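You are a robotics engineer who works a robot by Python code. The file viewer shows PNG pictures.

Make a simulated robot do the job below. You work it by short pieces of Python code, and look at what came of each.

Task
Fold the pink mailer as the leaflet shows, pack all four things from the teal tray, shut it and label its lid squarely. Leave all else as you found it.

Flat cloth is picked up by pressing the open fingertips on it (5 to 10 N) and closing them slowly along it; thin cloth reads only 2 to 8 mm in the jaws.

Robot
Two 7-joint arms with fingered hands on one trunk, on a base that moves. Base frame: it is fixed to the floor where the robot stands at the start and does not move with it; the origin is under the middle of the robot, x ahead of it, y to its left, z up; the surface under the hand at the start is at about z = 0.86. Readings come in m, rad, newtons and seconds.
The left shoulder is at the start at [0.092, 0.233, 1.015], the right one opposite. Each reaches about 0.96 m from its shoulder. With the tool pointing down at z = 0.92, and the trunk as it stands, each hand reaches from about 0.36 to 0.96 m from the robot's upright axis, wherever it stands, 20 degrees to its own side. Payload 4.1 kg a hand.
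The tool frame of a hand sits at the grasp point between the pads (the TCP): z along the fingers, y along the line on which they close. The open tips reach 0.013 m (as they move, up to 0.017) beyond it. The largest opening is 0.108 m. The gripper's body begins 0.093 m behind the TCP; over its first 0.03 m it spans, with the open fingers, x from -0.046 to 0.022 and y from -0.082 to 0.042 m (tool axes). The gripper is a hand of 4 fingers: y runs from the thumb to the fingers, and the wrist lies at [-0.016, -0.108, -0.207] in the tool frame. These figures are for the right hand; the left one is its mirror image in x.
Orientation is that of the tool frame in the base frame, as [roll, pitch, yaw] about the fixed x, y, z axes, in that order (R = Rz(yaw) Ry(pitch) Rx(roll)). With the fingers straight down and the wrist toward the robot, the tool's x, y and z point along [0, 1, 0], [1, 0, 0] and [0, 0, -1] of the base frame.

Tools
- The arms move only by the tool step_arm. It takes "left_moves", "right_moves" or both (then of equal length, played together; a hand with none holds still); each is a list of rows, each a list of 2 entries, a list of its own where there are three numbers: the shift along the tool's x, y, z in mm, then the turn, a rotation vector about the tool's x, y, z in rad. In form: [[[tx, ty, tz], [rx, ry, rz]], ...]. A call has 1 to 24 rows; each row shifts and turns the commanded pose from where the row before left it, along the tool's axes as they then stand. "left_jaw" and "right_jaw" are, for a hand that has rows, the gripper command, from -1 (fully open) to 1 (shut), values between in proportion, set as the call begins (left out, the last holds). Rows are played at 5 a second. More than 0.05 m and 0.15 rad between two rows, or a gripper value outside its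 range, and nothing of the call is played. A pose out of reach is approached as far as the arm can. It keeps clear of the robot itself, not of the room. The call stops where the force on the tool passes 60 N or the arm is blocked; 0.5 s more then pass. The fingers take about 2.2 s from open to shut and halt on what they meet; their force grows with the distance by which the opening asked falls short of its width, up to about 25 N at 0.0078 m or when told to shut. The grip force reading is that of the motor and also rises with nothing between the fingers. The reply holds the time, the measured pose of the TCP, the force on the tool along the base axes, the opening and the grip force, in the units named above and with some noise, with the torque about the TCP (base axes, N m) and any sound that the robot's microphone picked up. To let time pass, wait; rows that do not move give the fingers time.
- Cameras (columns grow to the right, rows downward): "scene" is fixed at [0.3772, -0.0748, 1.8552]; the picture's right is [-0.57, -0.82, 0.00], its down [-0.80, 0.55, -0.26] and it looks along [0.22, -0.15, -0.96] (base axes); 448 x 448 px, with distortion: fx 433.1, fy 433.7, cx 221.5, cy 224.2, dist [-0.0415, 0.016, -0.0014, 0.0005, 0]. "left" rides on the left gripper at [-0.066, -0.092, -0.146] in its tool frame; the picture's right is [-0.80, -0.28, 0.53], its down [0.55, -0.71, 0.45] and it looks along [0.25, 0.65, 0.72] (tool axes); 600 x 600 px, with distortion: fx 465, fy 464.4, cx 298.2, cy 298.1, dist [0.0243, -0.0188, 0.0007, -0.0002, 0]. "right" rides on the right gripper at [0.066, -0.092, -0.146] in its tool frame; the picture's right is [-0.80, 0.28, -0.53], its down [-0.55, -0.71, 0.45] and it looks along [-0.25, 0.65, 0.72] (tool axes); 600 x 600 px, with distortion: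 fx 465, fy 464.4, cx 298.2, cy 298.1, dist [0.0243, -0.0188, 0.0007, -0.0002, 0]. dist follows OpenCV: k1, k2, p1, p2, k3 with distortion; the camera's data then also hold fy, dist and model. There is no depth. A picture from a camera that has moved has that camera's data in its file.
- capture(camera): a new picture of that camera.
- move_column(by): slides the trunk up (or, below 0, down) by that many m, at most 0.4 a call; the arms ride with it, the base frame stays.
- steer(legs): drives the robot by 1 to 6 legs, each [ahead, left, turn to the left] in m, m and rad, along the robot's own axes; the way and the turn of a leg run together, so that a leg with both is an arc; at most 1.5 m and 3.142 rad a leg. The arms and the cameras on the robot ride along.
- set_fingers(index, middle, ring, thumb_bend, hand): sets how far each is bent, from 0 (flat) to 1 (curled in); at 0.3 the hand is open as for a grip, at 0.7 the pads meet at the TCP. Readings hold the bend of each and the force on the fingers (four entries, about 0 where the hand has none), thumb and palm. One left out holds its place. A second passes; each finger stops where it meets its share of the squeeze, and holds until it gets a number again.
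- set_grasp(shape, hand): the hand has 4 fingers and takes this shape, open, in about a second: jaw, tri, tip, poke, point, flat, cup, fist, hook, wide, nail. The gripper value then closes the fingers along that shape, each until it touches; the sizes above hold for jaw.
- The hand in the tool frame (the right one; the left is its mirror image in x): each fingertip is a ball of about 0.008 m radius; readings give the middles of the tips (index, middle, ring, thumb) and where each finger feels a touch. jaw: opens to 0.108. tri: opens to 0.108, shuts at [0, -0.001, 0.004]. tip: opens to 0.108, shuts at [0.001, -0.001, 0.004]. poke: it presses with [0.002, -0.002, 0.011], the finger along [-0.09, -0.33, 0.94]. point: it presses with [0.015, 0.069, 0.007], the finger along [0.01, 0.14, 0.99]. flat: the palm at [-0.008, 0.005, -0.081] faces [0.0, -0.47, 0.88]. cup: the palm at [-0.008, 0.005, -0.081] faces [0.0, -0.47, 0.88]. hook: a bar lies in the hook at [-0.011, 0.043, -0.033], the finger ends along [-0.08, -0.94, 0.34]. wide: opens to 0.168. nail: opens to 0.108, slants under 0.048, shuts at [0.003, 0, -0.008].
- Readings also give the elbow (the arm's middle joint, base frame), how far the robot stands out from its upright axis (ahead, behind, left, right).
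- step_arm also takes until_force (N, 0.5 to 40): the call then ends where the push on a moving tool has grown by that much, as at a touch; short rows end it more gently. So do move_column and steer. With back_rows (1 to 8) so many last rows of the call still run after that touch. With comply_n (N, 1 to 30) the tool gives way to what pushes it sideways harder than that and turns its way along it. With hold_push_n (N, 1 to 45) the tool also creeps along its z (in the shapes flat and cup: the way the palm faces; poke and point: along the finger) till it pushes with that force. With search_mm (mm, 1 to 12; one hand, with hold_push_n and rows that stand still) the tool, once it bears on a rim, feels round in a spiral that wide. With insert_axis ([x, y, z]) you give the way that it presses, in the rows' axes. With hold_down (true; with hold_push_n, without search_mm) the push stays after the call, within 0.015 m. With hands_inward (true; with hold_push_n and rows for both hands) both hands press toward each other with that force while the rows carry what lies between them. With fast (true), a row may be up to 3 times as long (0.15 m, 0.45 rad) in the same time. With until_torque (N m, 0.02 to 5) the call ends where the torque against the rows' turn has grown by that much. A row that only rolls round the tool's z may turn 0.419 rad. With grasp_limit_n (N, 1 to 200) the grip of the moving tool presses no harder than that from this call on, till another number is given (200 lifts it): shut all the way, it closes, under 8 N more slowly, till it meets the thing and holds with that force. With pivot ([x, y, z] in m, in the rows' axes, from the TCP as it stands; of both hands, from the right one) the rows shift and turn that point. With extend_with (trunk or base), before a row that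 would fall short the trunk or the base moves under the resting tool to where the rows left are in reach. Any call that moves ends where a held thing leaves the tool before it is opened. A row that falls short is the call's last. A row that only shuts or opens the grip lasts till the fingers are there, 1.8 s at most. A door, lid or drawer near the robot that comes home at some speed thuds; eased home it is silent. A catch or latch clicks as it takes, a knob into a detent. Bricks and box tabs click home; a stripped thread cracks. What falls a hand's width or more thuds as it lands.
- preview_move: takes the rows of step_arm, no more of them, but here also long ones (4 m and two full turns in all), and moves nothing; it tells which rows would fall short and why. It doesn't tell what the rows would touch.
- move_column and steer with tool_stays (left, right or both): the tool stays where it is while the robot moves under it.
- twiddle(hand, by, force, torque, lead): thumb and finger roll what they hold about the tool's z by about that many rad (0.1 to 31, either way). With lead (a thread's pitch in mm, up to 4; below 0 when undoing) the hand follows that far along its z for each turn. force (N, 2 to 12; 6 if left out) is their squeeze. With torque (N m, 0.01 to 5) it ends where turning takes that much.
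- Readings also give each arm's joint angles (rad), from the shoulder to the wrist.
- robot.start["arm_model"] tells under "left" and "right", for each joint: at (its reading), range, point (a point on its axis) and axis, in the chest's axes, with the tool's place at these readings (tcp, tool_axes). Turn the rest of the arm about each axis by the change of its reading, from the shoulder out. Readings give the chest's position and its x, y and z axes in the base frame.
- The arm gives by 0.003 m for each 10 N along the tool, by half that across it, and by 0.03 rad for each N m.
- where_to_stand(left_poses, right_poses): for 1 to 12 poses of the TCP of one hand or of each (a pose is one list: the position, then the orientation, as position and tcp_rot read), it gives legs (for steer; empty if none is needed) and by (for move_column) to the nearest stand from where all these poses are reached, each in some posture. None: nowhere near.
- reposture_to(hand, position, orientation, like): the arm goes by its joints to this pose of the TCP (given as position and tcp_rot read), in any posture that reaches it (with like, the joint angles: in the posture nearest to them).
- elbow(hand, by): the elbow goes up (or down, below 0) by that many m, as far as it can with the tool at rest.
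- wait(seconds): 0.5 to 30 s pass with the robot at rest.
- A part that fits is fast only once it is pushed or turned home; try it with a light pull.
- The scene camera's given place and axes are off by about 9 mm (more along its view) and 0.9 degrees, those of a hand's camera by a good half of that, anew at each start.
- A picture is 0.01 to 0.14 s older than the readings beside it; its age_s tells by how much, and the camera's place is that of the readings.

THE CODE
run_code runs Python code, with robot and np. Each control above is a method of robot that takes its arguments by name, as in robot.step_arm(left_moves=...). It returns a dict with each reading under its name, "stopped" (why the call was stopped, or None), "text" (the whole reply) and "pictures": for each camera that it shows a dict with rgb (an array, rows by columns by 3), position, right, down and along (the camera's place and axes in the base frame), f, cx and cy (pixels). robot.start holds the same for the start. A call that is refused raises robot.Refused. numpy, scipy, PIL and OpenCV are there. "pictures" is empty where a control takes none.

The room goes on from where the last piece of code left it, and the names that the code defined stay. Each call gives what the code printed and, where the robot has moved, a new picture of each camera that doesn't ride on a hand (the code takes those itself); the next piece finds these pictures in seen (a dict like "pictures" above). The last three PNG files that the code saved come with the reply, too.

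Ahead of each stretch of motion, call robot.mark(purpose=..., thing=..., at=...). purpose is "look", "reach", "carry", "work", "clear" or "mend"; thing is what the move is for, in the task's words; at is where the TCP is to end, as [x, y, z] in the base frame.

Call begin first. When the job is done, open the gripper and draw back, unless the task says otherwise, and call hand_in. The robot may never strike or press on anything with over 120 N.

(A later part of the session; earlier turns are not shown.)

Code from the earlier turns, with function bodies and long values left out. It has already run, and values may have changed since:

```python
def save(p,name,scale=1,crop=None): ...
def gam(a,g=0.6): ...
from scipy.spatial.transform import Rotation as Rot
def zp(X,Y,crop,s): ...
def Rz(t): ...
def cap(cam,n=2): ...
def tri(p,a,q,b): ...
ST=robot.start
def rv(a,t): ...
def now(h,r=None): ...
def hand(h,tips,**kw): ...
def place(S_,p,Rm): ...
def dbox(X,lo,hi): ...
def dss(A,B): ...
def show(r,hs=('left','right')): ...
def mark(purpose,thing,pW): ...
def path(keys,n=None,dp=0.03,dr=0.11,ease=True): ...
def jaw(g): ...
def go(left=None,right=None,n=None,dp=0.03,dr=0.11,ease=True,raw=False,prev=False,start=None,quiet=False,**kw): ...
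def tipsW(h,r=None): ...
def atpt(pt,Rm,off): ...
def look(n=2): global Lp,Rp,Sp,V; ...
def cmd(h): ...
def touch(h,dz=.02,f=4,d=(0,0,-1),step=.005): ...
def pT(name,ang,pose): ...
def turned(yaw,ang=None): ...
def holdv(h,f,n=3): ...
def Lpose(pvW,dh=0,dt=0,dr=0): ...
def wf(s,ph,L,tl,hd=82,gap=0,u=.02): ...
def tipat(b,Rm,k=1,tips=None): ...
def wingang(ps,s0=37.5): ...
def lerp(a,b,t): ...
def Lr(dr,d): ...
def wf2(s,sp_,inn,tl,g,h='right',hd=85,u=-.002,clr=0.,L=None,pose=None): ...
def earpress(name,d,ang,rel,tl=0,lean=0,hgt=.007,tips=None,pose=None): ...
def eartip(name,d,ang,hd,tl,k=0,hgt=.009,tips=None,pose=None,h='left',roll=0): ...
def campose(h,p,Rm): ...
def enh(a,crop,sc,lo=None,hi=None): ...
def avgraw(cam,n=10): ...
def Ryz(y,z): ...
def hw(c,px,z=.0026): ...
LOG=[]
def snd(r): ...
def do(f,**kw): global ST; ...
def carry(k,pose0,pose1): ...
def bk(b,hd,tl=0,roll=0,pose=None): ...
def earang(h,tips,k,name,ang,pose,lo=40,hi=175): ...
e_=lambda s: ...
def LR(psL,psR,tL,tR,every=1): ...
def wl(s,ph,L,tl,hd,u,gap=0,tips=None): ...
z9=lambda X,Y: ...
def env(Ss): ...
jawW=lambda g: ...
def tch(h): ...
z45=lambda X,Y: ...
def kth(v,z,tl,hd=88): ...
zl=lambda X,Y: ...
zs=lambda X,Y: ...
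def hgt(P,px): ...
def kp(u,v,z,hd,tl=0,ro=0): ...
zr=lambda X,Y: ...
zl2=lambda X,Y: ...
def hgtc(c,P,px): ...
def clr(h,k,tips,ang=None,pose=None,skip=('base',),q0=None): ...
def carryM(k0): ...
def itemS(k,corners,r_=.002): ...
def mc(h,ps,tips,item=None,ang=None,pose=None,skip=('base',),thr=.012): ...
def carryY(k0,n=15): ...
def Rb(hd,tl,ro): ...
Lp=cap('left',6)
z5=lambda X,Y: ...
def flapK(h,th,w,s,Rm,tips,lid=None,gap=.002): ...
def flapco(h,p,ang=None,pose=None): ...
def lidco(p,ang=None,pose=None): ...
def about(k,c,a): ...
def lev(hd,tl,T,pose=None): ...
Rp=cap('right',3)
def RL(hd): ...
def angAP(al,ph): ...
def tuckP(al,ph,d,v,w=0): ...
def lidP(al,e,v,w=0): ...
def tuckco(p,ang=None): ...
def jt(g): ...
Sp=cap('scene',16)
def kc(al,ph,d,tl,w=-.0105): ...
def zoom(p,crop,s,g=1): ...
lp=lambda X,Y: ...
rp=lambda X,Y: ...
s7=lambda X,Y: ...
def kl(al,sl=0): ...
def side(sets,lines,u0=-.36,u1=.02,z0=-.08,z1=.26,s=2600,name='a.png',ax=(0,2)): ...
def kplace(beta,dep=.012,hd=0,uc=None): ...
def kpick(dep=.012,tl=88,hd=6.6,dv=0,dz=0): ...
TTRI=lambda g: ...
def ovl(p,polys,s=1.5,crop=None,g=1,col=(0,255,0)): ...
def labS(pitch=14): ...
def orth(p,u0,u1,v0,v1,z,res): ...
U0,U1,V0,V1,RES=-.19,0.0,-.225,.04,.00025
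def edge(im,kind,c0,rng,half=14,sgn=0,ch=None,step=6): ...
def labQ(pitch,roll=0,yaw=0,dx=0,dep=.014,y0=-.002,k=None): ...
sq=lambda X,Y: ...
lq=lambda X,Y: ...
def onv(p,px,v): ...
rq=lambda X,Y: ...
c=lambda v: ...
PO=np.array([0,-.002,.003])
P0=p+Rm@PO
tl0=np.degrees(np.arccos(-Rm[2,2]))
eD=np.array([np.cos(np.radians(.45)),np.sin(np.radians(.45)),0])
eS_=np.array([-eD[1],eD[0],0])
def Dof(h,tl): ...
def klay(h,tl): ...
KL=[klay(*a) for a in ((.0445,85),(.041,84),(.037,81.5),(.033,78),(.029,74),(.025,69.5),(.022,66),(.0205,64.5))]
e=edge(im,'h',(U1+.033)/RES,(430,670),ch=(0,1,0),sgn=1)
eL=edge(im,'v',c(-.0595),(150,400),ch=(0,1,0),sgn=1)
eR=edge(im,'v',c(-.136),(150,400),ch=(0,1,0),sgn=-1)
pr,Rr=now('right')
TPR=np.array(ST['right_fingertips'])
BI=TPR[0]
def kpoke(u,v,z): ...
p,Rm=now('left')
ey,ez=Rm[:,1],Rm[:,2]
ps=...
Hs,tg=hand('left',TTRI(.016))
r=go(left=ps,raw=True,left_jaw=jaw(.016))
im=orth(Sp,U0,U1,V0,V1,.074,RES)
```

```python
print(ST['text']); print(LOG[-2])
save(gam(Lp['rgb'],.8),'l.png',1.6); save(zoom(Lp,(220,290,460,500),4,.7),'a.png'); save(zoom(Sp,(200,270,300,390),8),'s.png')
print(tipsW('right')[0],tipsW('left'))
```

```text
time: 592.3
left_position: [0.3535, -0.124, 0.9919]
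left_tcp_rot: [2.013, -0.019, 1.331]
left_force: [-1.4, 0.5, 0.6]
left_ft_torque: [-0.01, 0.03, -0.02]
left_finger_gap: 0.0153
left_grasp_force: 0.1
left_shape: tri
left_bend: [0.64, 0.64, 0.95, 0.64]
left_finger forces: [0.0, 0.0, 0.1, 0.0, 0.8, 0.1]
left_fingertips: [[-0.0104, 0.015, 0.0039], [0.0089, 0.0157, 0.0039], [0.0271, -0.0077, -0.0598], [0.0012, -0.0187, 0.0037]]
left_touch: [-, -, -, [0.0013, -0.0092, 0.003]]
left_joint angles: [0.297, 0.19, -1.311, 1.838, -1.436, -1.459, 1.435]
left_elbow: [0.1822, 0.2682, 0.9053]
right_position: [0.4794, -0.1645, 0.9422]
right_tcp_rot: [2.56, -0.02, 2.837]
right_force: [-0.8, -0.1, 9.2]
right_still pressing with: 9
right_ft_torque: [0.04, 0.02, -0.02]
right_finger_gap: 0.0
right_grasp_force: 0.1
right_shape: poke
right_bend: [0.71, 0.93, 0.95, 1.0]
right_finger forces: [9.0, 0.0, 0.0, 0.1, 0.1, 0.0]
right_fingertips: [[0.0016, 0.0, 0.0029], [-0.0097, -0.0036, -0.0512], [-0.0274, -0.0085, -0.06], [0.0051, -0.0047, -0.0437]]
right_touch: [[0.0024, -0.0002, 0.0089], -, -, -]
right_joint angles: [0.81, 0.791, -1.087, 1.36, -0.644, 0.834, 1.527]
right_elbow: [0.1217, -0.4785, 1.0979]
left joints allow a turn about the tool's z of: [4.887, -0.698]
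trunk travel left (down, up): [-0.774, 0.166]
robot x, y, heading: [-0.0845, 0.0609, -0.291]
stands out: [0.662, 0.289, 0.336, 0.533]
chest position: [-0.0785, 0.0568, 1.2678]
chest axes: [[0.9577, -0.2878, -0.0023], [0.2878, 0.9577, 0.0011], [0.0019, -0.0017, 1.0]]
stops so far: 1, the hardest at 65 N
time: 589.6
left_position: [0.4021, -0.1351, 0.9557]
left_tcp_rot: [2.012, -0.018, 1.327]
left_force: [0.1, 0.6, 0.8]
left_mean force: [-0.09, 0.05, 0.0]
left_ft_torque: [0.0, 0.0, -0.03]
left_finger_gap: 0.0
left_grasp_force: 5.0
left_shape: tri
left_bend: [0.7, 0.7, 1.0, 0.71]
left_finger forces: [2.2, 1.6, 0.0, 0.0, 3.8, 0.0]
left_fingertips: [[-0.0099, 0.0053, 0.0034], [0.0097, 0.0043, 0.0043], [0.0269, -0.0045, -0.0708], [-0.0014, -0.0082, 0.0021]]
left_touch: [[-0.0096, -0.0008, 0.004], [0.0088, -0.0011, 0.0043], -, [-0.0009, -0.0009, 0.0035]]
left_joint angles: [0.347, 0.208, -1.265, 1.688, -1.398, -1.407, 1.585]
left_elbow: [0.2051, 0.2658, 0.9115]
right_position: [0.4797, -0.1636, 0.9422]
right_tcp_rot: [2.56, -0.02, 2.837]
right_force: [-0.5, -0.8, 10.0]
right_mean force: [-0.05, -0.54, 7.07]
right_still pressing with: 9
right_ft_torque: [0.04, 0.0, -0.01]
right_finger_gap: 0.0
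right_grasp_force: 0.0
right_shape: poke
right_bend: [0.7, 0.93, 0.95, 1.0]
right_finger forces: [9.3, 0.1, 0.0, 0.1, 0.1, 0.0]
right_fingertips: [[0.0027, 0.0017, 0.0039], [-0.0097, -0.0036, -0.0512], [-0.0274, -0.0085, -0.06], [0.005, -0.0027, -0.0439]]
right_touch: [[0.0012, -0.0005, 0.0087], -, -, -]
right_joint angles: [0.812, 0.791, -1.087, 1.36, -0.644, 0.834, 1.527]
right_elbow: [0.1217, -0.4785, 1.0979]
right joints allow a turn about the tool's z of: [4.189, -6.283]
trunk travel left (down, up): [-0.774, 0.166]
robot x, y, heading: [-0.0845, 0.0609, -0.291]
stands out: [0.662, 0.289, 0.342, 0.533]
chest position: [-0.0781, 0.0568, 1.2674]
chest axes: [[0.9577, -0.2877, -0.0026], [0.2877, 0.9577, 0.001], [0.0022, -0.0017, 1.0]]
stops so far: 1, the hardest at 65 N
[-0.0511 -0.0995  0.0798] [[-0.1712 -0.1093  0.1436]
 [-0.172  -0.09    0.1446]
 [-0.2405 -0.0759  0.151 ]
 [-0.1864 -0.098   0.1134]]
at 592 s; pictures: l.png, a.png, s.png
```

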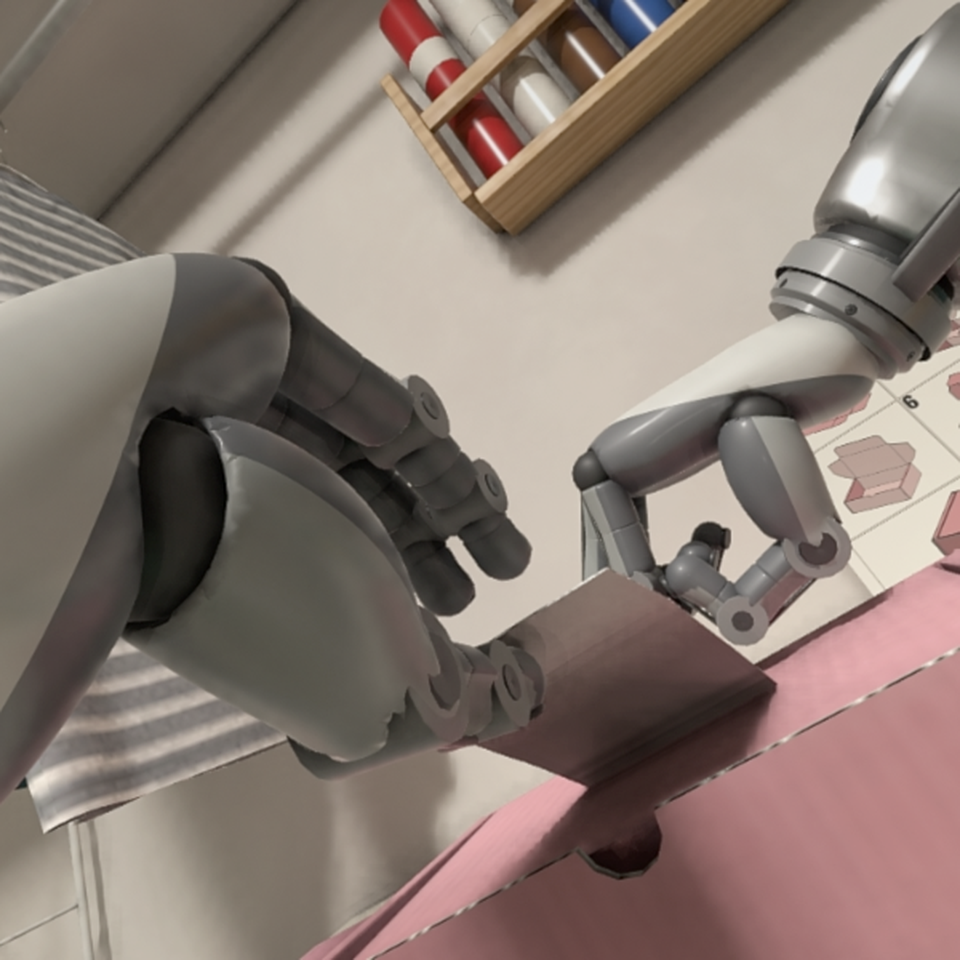

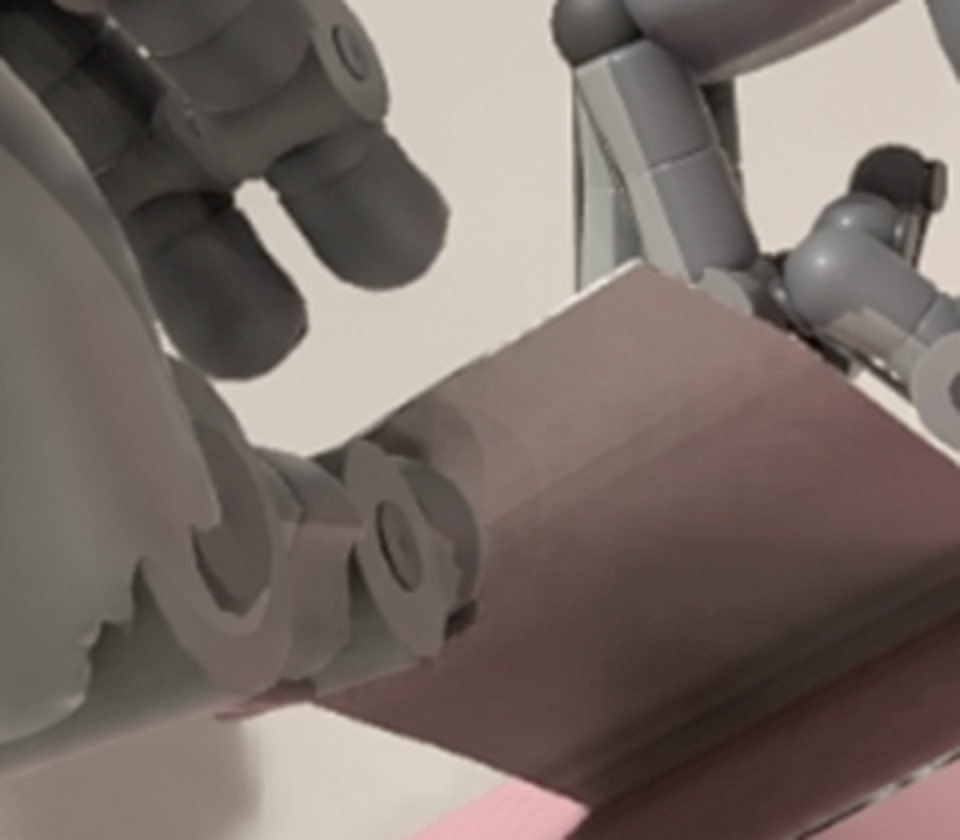

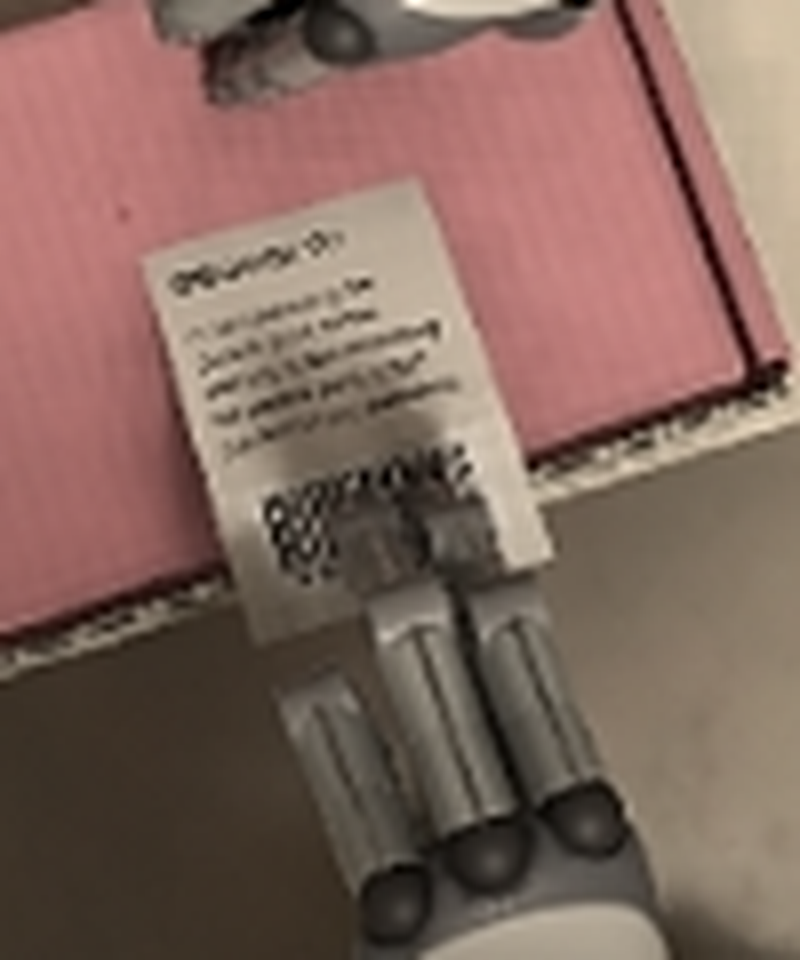

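```python
p,Rm=now('left'); pr,Rr_=cmd('right')
PRr=path([(pr,Rr_),(pr+[0,-.004,.02],Rr),kpoke(-.053,-.165,.108)],6)
mark('mend','label',p)
r=go(left=[(p,Rm)]*6,right=PRr,raw=True,start={'right':(pr,Rr_)},left_jaw=1.0,grasp_limit_n=5)
print(ST['left_fingertips'],ST.get('left_touch'))
look(3)
save(gam(Rp['rgb'],.9),'r.png',1.5); save(gam(Lp['rgb'],.8),'l.png',1.5); im=orth(Sp,-.22,0,V0,V1,.074,RES); save(im,'s.png')
```

```text
t 593.9 stopped: None
left W [-181.4  -99.4  131.7] y [0.427 0.006 0.904] z [ 0.903  0.055 -0.427] F [-0.6  0.6 -0.1] gap 0.0046 ff [1.2, 0.9, 0.0, 0.1, 1.7, 0.0] q [ 0.3   0.19 -1.31  1.84 -1.44 -1.46  1.44]
right W [ -52.9 -166.6  120. ] y [0.015 0.841 0.541] z [-0.014  0.541 -0.841] F [-0.7  0.3 -0.4] gap 0.0 ff [0.0, 0.0, 0.0, 0.0, 0.0, 0.0] q [ 0.8   0.94 -1.04  1.42 -0.6   0.92  1.53]
  > left joints allow a turn about the tool's z of: [4.887, -0.698]
  > right joints allow a turn about the tool's z of: [4.189, -5.061]
  > stops so far: 1, the hardest at 65 N
[[-0.0093, 0.0047, 0.0025], [0.0103, 0.0054, 0.0037], [0.027, -0.0075, -0.0668], [-0.0007, -0.0088, 0.0016]] [[-0.0091, -0.0009, 0.002], [0.0098, -0.0012, 0.0037], None, [-0.0012, -0.0015, 0.0029]]
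at 594 s; pictures: scene, r.png, l.png, s.png
```

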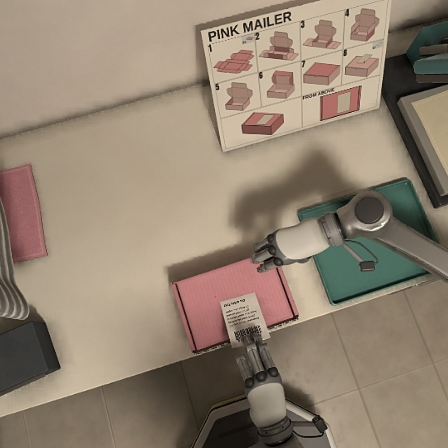

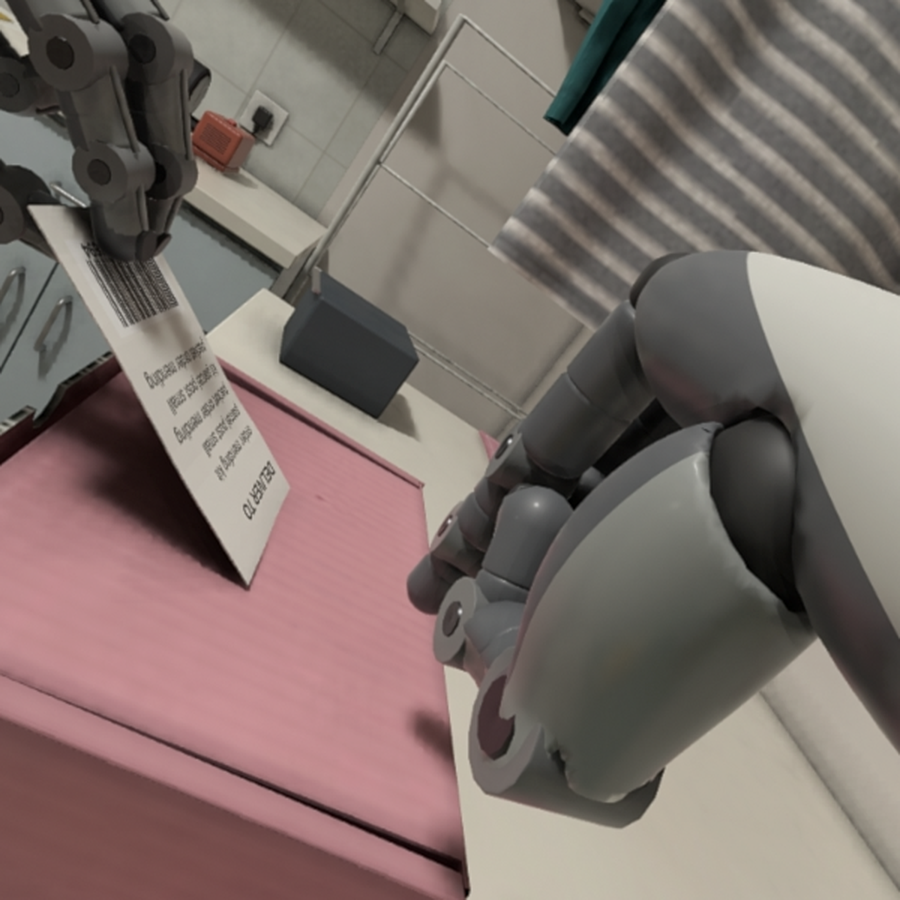

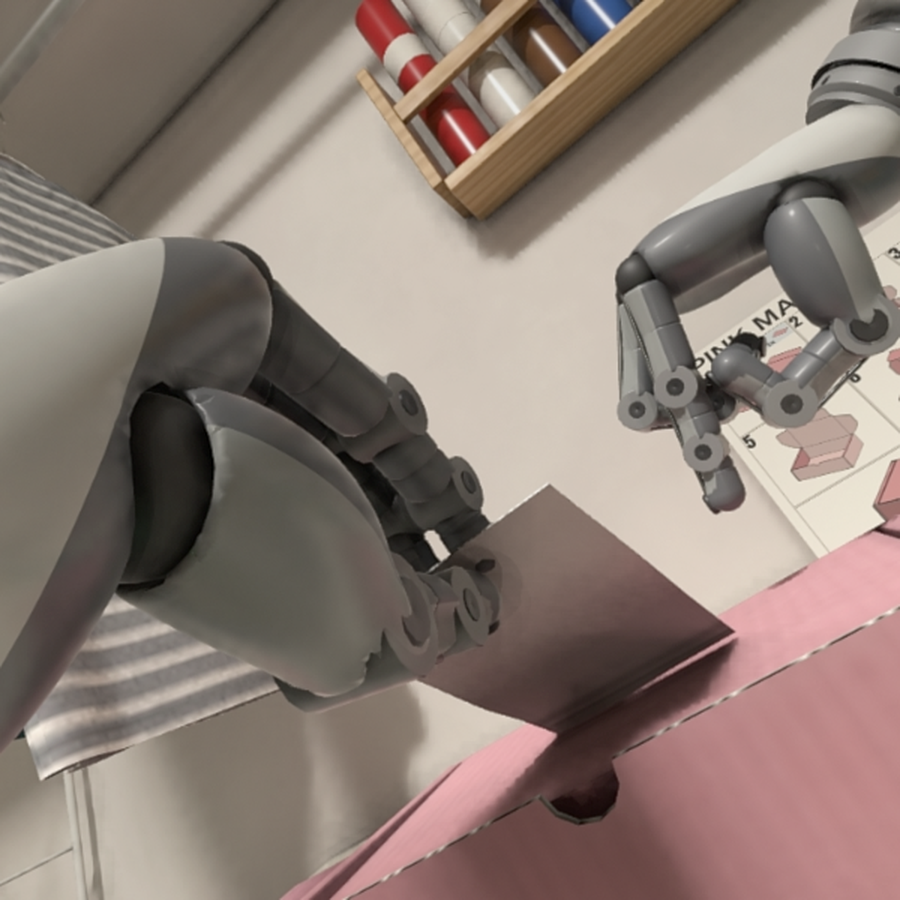

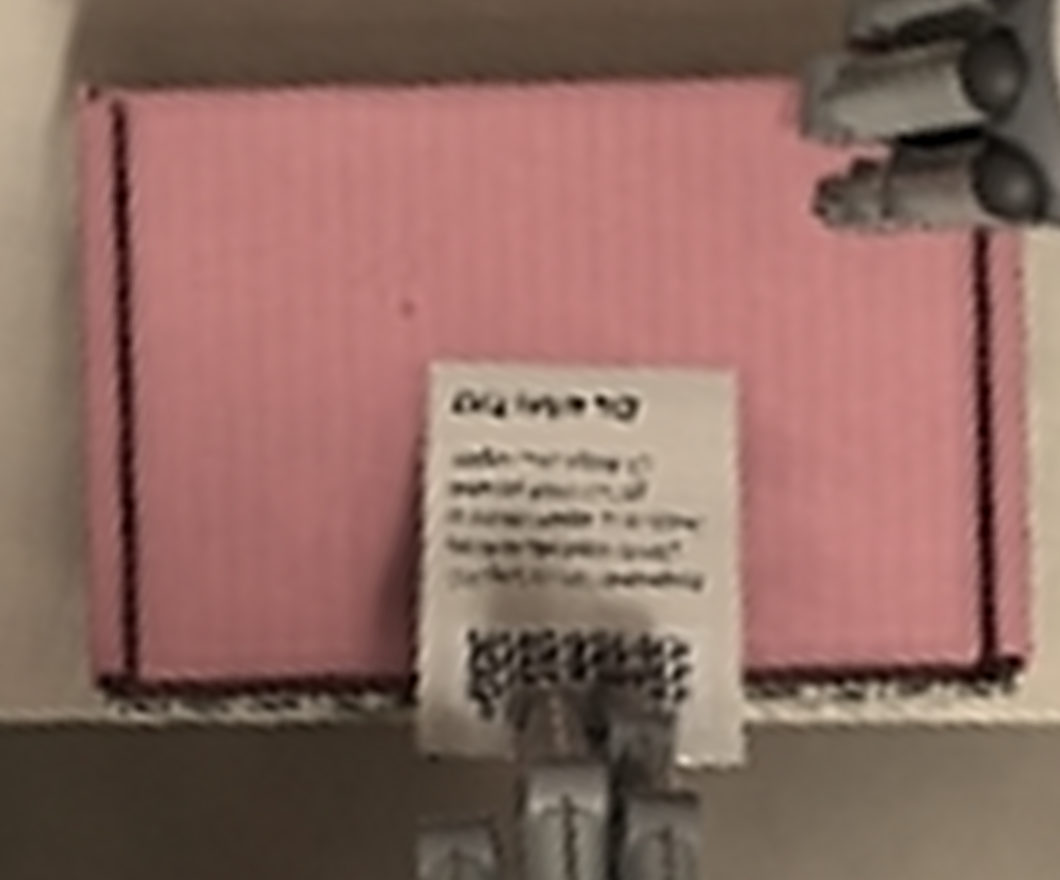

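```python
def lidfit(p,ub=-.0208,vc=-.0986,hd=1.2,cols=((150,400),(760,800)),fcols=((150,400),(760,950)),rr=(260,620)):
    im=orth(p,U0,U1,V0,V1,.073,RES); s=np.radians(hd); cc=(V1-vc)/RES
    rb=lambda j:(U1-ub)/RES-s*(j-cc); rf=lambda j:rb(j)+.147/RES; r0=(U1-ub+.0735)/RES
    cl=lambda i:cc-.1056/RES+s*(i-r0); cr=lambda i:cc+.1056/RES+s*(i-r0)
    def many(kind,f,rs,**kw):
        E=np.array([edge(im,kind,f,q,**kw) for q in rs])
        if len(E)==1: return E[0]
        sl=(E[1,1]-E[0,1])/(E[1,0]-E[0,0]); return E[:,0].mean(),E[:,1].mean(),sl
    b=many('h',rb,cols,sgn=1); f=many('h',rf,fcols,sgn=-1); l=many('v',cl,[(120,630)],half=8,sgn=1); r=many('v',cr,[rr],half=8,sgn=-1)
    ub_,uf_=[U1-(e[1]+e[2]*(cc-e[0]))*RES for e in (b,f)]; vl,vr=[V1-(e[1]+e[2]*(r0-e[0]))*RES for e in (l,r)]
    hs=np.degrees([-b[2],-f[2],l[2],r[2]]); print('lid back %.4f front %.4f left %.4f right %.4f'%(ub_,uf_,vl,vr),'headings',hs.round(2))
    return np.array([(ub_+uf_)/2,(vl+vr)/2]),hs.mean()
LIDC,LIDY=lidfit(cap('scene',6),cols=((150,400),(500,780))); print(LIDC,LIDY)
yb=LIDY; eD=np.array([np.cos(np.radians(yb)),np.sin(np.radians(yb)),0]); eS_=np.array([-eD[1],eD[0],0])
POSE=[LIDC[0]-.0022,LIDC[1],np.radians(yb)]
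FT=np.r_[LIDC,.0735]+eD*.0575; print('far edge target',FT)
p,Rm=now('left'); P0=p+Rm@PO; tl0=np.degrees(np.arccos(-Rm[2,2]))
R85=Rz(np.radians(2.4))@Rot.from_rotvec(Rm[:,0]*np.radians(tl0-85)).as_matrix()@Rm; print(R85.round(3))
k1=atpt(P0+[.001,0,.008],R85,PO)
mark('mend','label',k1[0])
r=go(left=path([(p,Rm),k1],5),raw=True)
look(3)
save(gam(Rp['rgb'],.9),'r.png',1.5); im=orth(Sp,-.22,0,V0,V1,.074,RES); save(im,'s.png')
```

```text
lid back -0.0207 front -0.1677 left 0.0072 right -0.2042 headings [1.15 1.17 1.27 1.03]
[-0.0942 -0.0985] 1.1541115881387112
far edge target [-0.0367 -0.0974  0.0735]
[[-0.094  0.089  0.992]
 [ 0.995 -0.01   0.095]
 [ 0.018  0.996 -0.087]]
t 595.5 stopped: None
left W [-180.1 -101.3  138.2] y [ 0.093 -0.008  0.996] z [ 0.991  0.097 -0.092] F [-0.1 -0.1  0.2] gap 0.0001 ff [2.3, 1.7, 0.1, 0.0, 3.1, 0.1] q [ 0.37  0.21 -1.34  1.61 -1.74 -1.55  1.67]
  > left joints allow a turn about the tool's z of: [2.793, -0.873]
  > stops so far: 1, the hardest at 65 N
at 596 s; pictures: scene, r.png, s.png
```

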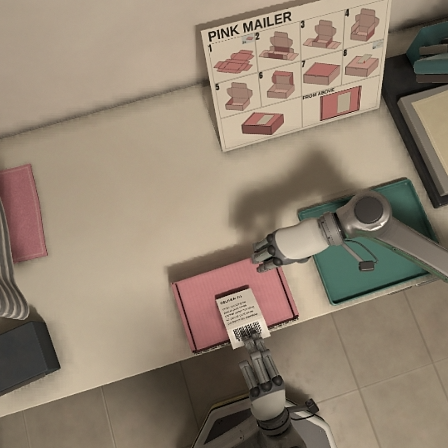

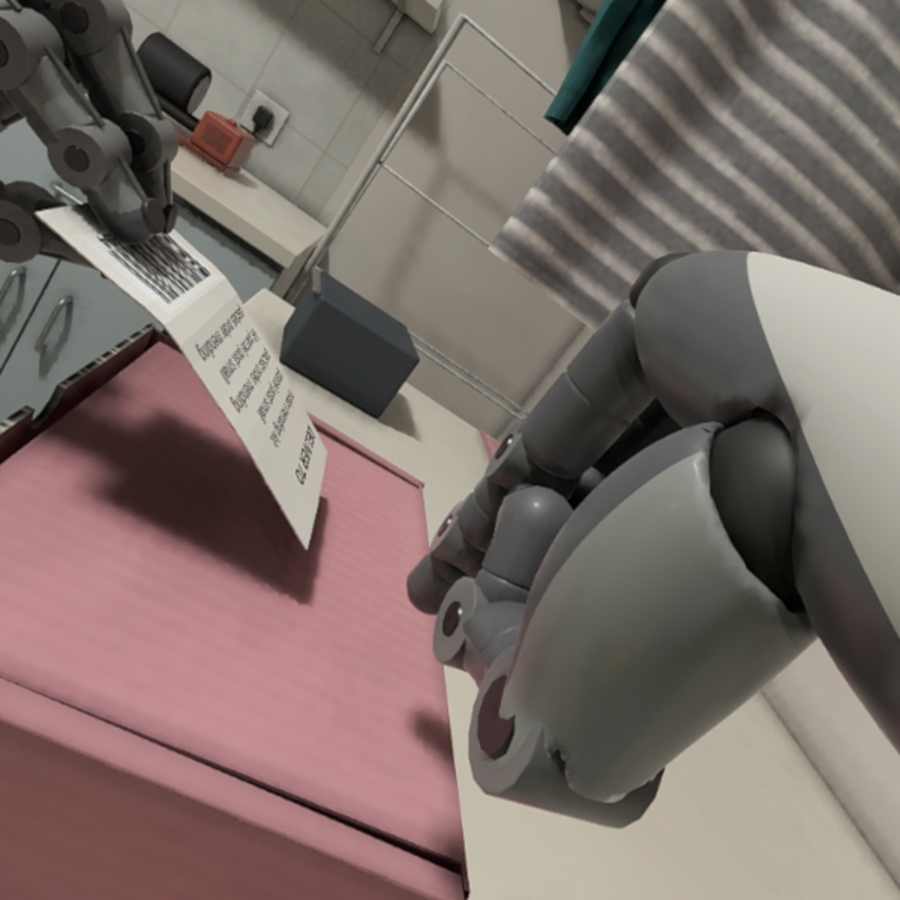

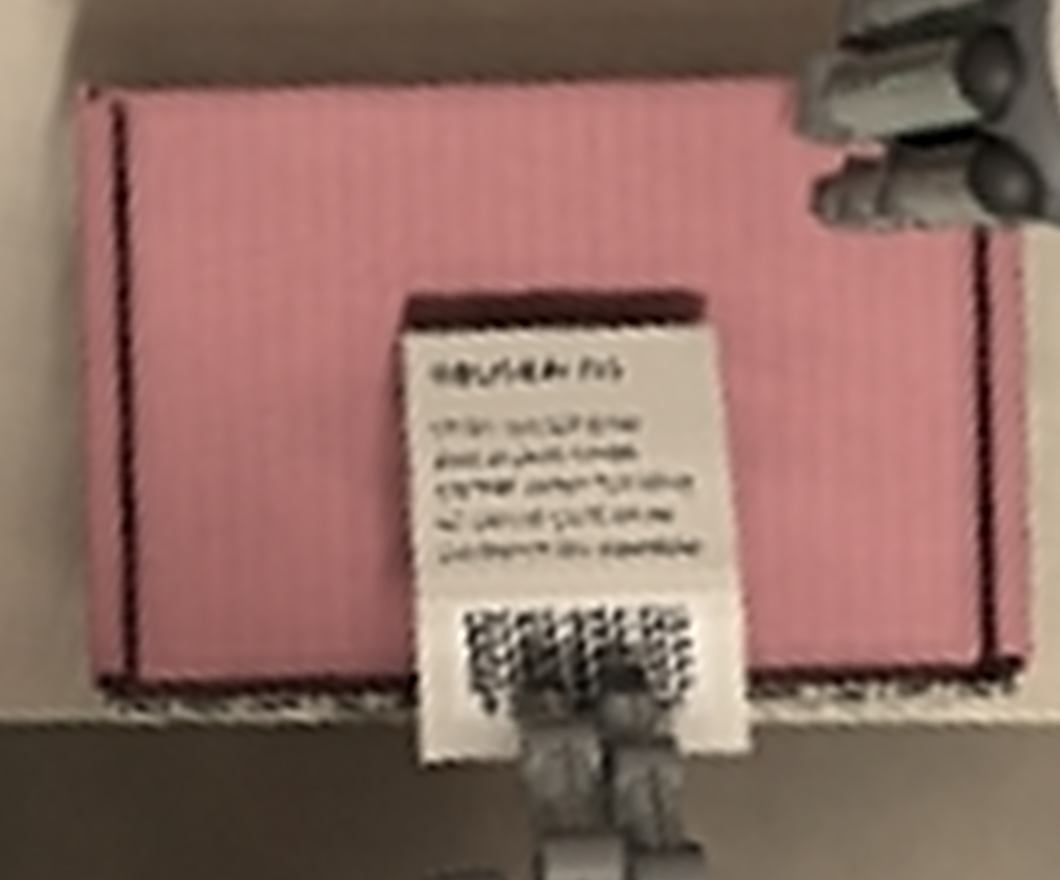

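```python
look(5)
save(zoom(Rp,(10,120,240,390),4,.9),'r.png'); save(zoom(Sp,(205,278,280,358),12),'s.png')
```

```text
at 596 s; pictures: r.png, s.png
```

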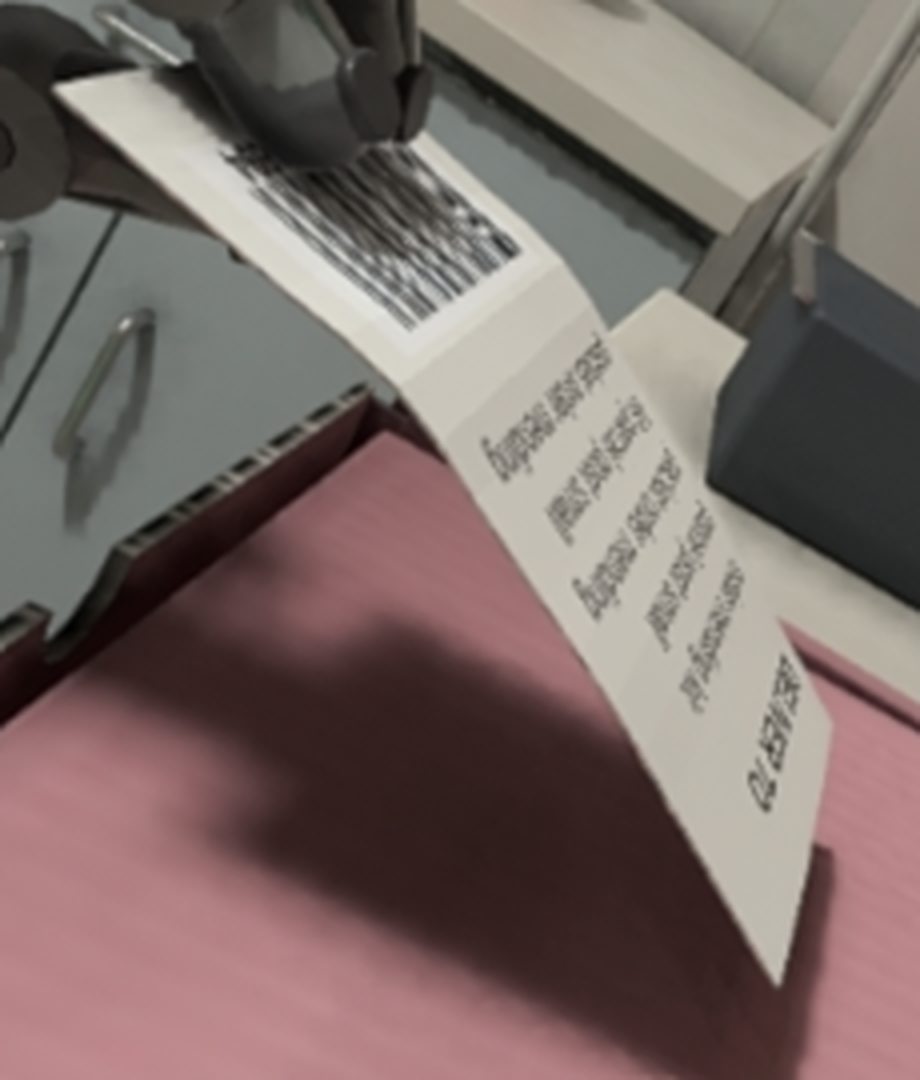

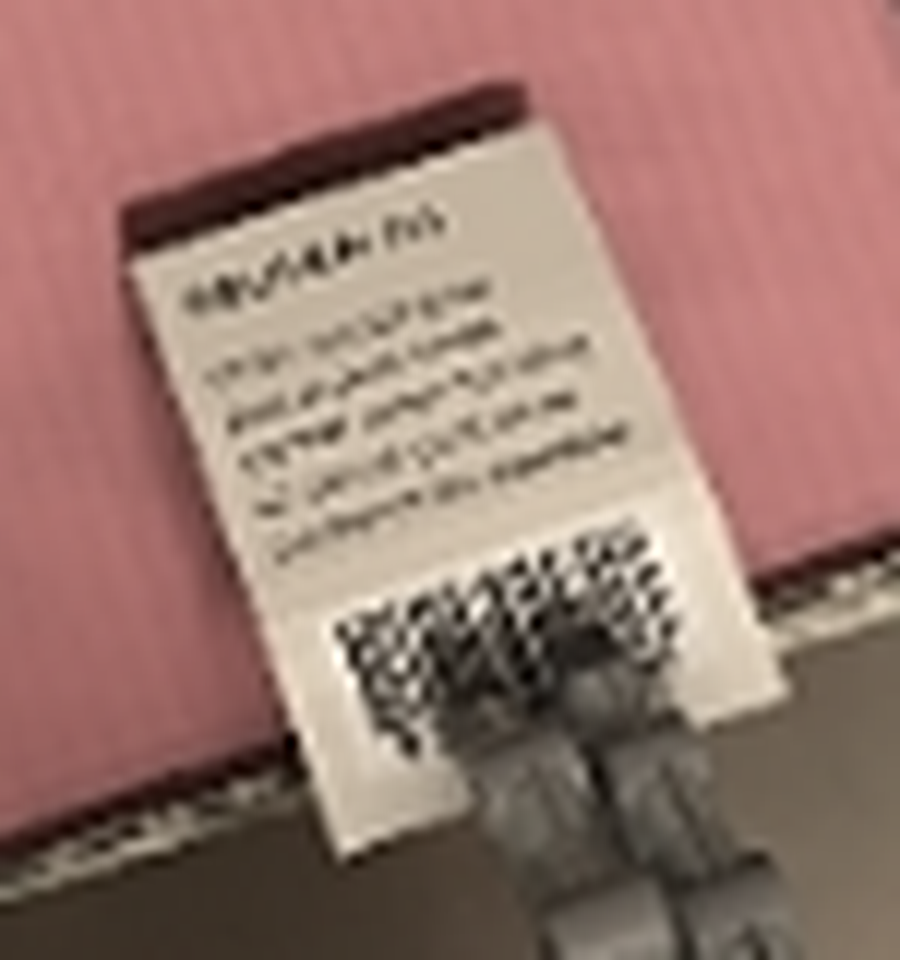

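```python
rq=lambda X,Y: zp(X,Y,(10,120),4); sq=lambda X,Y: zp(X,Y,(205,278),12)
FRc,e=tri(Rp,rq(779,990),Sp,sq(543,117)); print('far right',FRc,e)
FLc,e=tri(Rp,rq(832,724),Sp,sq(127,258)); print('far left',FLc,e)
NRc,e=tri(Rp,rq(54,88),Sp,sq(792,697)); print('near right',NRc,e)
NLc=hw(Sp,sq(342,861),NRc[2]); NRs=hw(Sp,sq(792,697),NRc[2]); print('near left',NLc,NRs)
ax_=(FRc+FLc)-(NLc+NRs); h1=np.degrees(np.arctan2(ax_[1],ax_[0])); h2=np.degrees(np.arctan2(-(FLc-FRc)[0],(FLc-FRc)[1])); h3=np.degrees(np.arctan2(-(NLc-NRs)[0],(NLc-NRs)[1])); print(h1,h2,h3)
p,Rm=now('left'); P0=p+Rm@PO; FE=(FRc+FLc)/2; print('D,h',(FE-P0), 'roll',np.degrees(np.arcsin((FLc-FRc)[2]/.076)))
```

```text
far right [-0.082  -0.1363  0.0908] 0.0009508396562515886
far left [-0.0841 -0.0603  0.0922] 0.0005779514103525376
near right [-0.1857 -0.1404  0.1366] 0.002707533255763577
near left [-0.1897 -0.0643  0.1366] [-0.1869 -0.1408  0.1366]
2.343557291697553 1.5799234837199996 2.0492388882220762
D,h [ 0.0943  0.0027 -0.0444] roll 1.0341050498326745
at 596 s; pictures: none, as the robot has not moved
```

```python
Q=Rz(np.radians(-.9))@rv((1,0,0),np.radians(-1.0)); R1=Q@Rm; Pc=FT+Q@(P0-FE); print('pinch at first touch',Pc)
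tl0=np.degrees(np.arccos(-R1[2,2])); lat=(Pc-FT)@eS_; print(tl0,lat)
def Dof(h,tl):
    s=np.radians(12.2+tl0-tl); f=np.arcsin(np.clip((h-.028*np.sin(s))/.077,-1,1)); return .028*np.cos(s)+.077*np.cos(f)
def klay(h,tl):
    R_=Rot.from_rotvec(eS_*np.radians(tl0-tl)).as_matrix()@R1
    P=FT-eD*(Dof(h,tl)+.0005)+eS_*lat*h/.0444+[0,0,h]; return atpt(P,R_,PO)
kh=atpt(Pc+[-.002,0,.006],R1,PO)
KL=path([(p,Rm),atpt(Pc+[-.012,0,.013],R1,PO),kh],5)+[klay(*a) for a in ((.046,tl0),(.042,83.5),(.037,80.5),(.032,76),(.027,71),(.023,66),(.0195,61.5),(.0178,59))]
Hs,tg=hand('left',np.array(ST['left_fingertips']))
for k in KL:
    A=place(Hs,*k); d=dbox(A[:,:3],(-.176,-.21,0),(-.02,.022,.0725))-A[:,3]; print(k[0].round(4),(d.min()*1e3).round(1))
go(left=KL,raw=True,prev=True)
mark('mend','label',KL[-1][0])
r=go(left=KL[:5],raw=True,quiet=True) if False else go(left=KL,raw=True)
print(ST['left_fingertips'],tch('left'))
look(5)
save(zoom(Rp,(50,220,305,470),4,.9),'r.png'); im=orth(Sp,U0,U1,V0,V1,.074,RES); save(im,'s.png')
def labfit(p,rows_=(170,400),cols=(430,670),z=.074):
    im=orth(p,U0,U1,V0,V1,z,RES)
    e=edge(im,'h',(U1-FT[0])/RES,cols,ch=(0,1,0),sgn=1); eL=edge(im,'v',c(LIDC[1]+.0385),rows_,ch=(0,1,0),sgn=1); eR=edge(im,'v',c(LIDC[1]-.0375),rows_,ch=(0,1,0),sgn=-1)
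    r0=(U1-LIDC[0])/RES; vl,vr=[V1-(q[1]+q[2]*(r0-q[0]))*RES for q in (eL,eR)]
    print('label far edge %.4f (want %.4f) middle v %.4f (want %.4f) width %.4f'%(U1-(e[1]+e[2]*(c(LIDC[1])-e[0]))*RES,FT[0],(vl+vr)/2,LIDC[1],vl-vr),'headings',np.degrees([-e[2],eL[2],eR[2]]).round(2),'want',round(LIDY,2))
labfit(Sp); print(lidfit(Sp,cols=((150,400),(500,780)),fcols=((150,380),(760,950))))
```

```text
pinch at first touch [-0.131  -0.0978  0.118 ]
84.62086945973697 0.0014559700608370815
[-0.1724 -0.1002  0.138 ] 40.4
[-0.1617 -0.0989  0.1368] 36.4
[-0.1507 -0.0981  0.1346] 33.0
[-0.1415 -0.098   0.1311] 28.7
[-0.1358 -0.098   0.1262] 23.4
[-0.1331 -0.098   0.1218] 18.6
[-0.1355 -0.0981  0.1178] 16.0
[-0.138  -0.0983  0.113 ] 13.2
[-0.1396 -0.0985  0.1082] 10.6
[-0.1402 -0.0987  0.1034] 8.1
[-0.1397 -0.0988  0.0995] 6.6
[-0.1387 -0.0989  0.0962] 5.4
[-0.1379 -0.099   0.0946] 4.9
13 rows every row is in reach
left fingertips at the last pose, as now bent (base frame): [[0.399, -0.146, 0.956], [0.403, -0.128, 0.956], [0.341, -0.096, 0.986], [0.393, -0.136, 0.945]]
t 599.4 stopped: None
left W [-137.6  -98.3   95.5] y [0.508 0.018 0.861] z [ 0.858  0.073 -0.508] F [-0.6 -0.5 -0.5] gap 0.0001 ff [2.3, 2.1, 0.0, 0.1, 3.6, 0.0] q [ 0.31  0.18 -1.25  1.74 -1.33 -1.41  1.48]
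  > left joints allow a turn about the tool's z of: [4.887, -0.698]
  > stops so far: 1, the hardest at 65 N
[[-0.0098, 0.0043, 0.0042], [0.0095, 0.0044, 0.004], [0.0272, -0.0055, -0.0686], [-0.0017, -0.0092, 0.0022]] [array([-39.,  -8.,  92.]), array([-39.,  11.,  92.]), None, array([-39.,  -0.,  93.])]
label far edge -0.0377 (want -0.0367) middle v -0.0993 (want -0.0985) width 0.0767 headings [0.69 0.17 0.28] want 1.15
lid back -0.0208 front -0.1679 left 0.0075 right -0.2039 headings [1.16 1.06 1.19 0.99]
(array([-0.0944, -0.0982]), np.float64(1.1000489469106545))
at 599 s; pictures: scene, r.png, s.png
```

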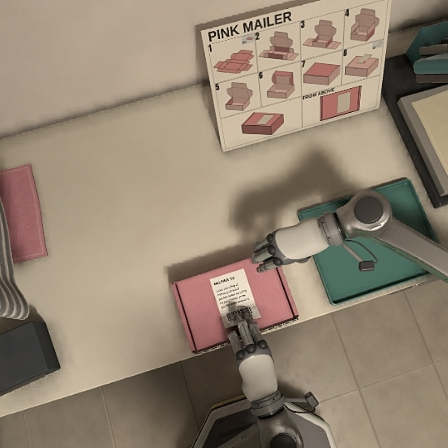

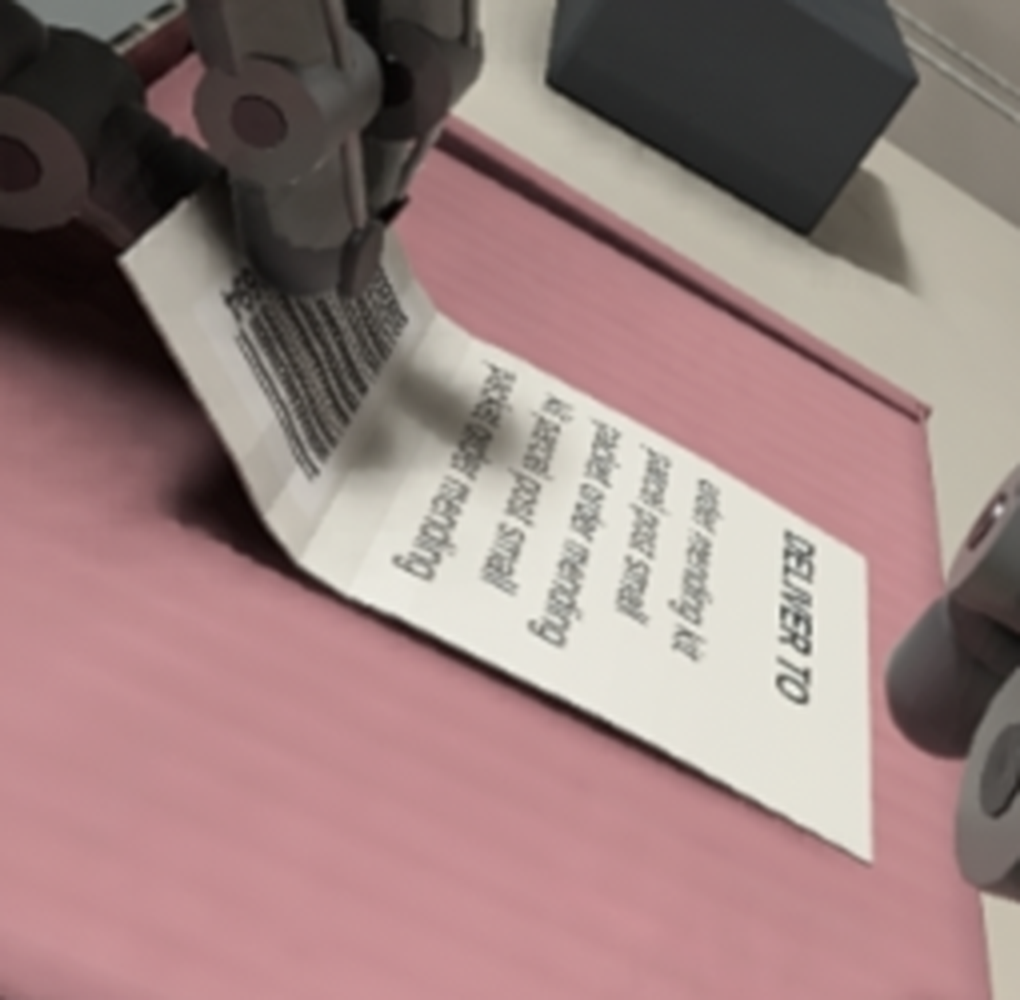

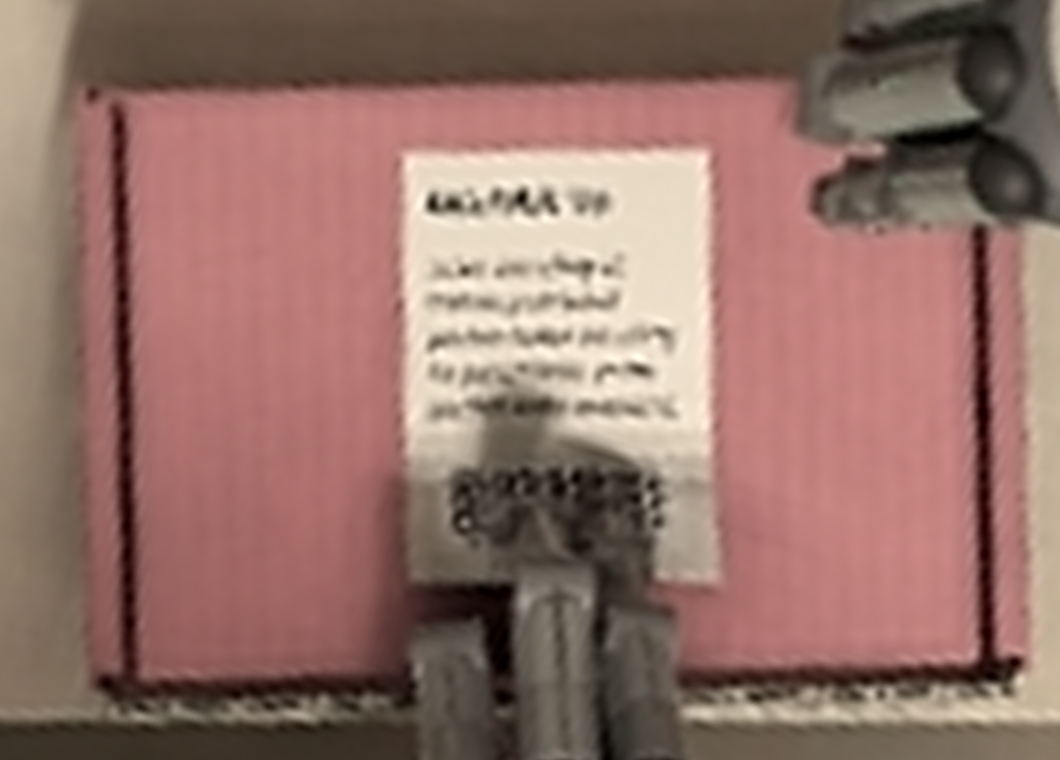

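```python
pr,Rr_=now('right')
vC=-.099
for u in (-.057,-.088,-.092,-.096):
    A=place(hand('right',TPR)[0],*kpoke(u,vC,.073)); B=place(hand('left',TTRI(.02))[0],*now('left')); B0=place(hand('left',np.array(ST['left_fingertips']))[0],*now('left')); print(u,round(dss(A,B)*1e3,1),round(dss(A,B0)*1e3,1))
ps=path([(pr,Rr_),kpoke(-.056,-.12,.099),kpoke(-.057,vC,.081)],6)
mark('work','label',kpoke(-.057,vC,.073)[0])
r=go(right=ps,raw=True,quiet=True)
r=touch('right',.018,6,step=.003); show(r,('right',))
ax=[float(a) for a in now('right')[1].T@[0,0,-1.]]
r=do(robot.step_arm,right_moves=[[[0,0,0],[0,0,0]]]*5,hold_push_n=12,insert_axis=ax); show(r)
print(tch('right'),tipsW('right')[0])
look(3)
save(gam(Rp['rgb'],.9),'r.png',1.5); im=orth(Sp,U0,U1,V0,V1,.074,RES); save(im,'s.png')
```

```text
-0.057 47.9 55.2
-0.088 17.9 24.9
-0.092 14.2 21.0
-0.096 10.5 17.2
t 602.4 stopped: stopped in row 4 (right hand): the force on the tool changed by as much as was asked; the commanded pose now lies on the row's line, as far along as the tool got
right W [ -51.8 -101.5   83.8] y [0.012 0.838 0.545] z [-0.015  0.545 -0.838] F [-0.9  0.1  0.7] gap 0.0 ff [1.1, 0.1, 0.0, 0.0, 0.1, 0.0] q [ 0.81  0.8  -1.09  1.38 -0.64  0.83  1.53]
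  > right joints allow a turn about the tool's z of: [4.189, -6.283]
  > stops so far: 1, the hardest at 65 N
  > stopped in row 4 (right hand): the force on the tool changed by as much as was asked; the commanded pose now lies on the row's line, as far along as the tool got
t 603.9 stopped: None
left W [-137.3  -98.1   95.5] y [0.508 0.017 0.861] z [ 0.858  0.073 -0.508] F [ 0.6 -0.3 -1.2] gap 0.0001 ff [1.8, 2.2, 0.0, 0.0, 4.0, 0.0] q [ 0.32  0.18 -1.24  1.74 -1.33 -1.41  1.48]
right W [ -50.7 -102.5   82.7] y [0.012 0.837 0.548] z [-0.016  0.548 -0.837] F [-1.5  0.4 10.5] gap 0.0 ff [11.6, 0.0, 0.1, 0.1, 0.1, 0.0] q [ 0.81  0.8  -1.09  1.37 -0.64  0.83  1.52]
  > right joints allow a turn about the tool's z of: [4.189, -6.283]
  > stops so far: 1, the hardest at 65 N
[array([43.,  1., 76.]), None, None, None] [-0.0522 -0.0987  0.0802]
at 604 s; pictures: scene, r.png, s.png
```

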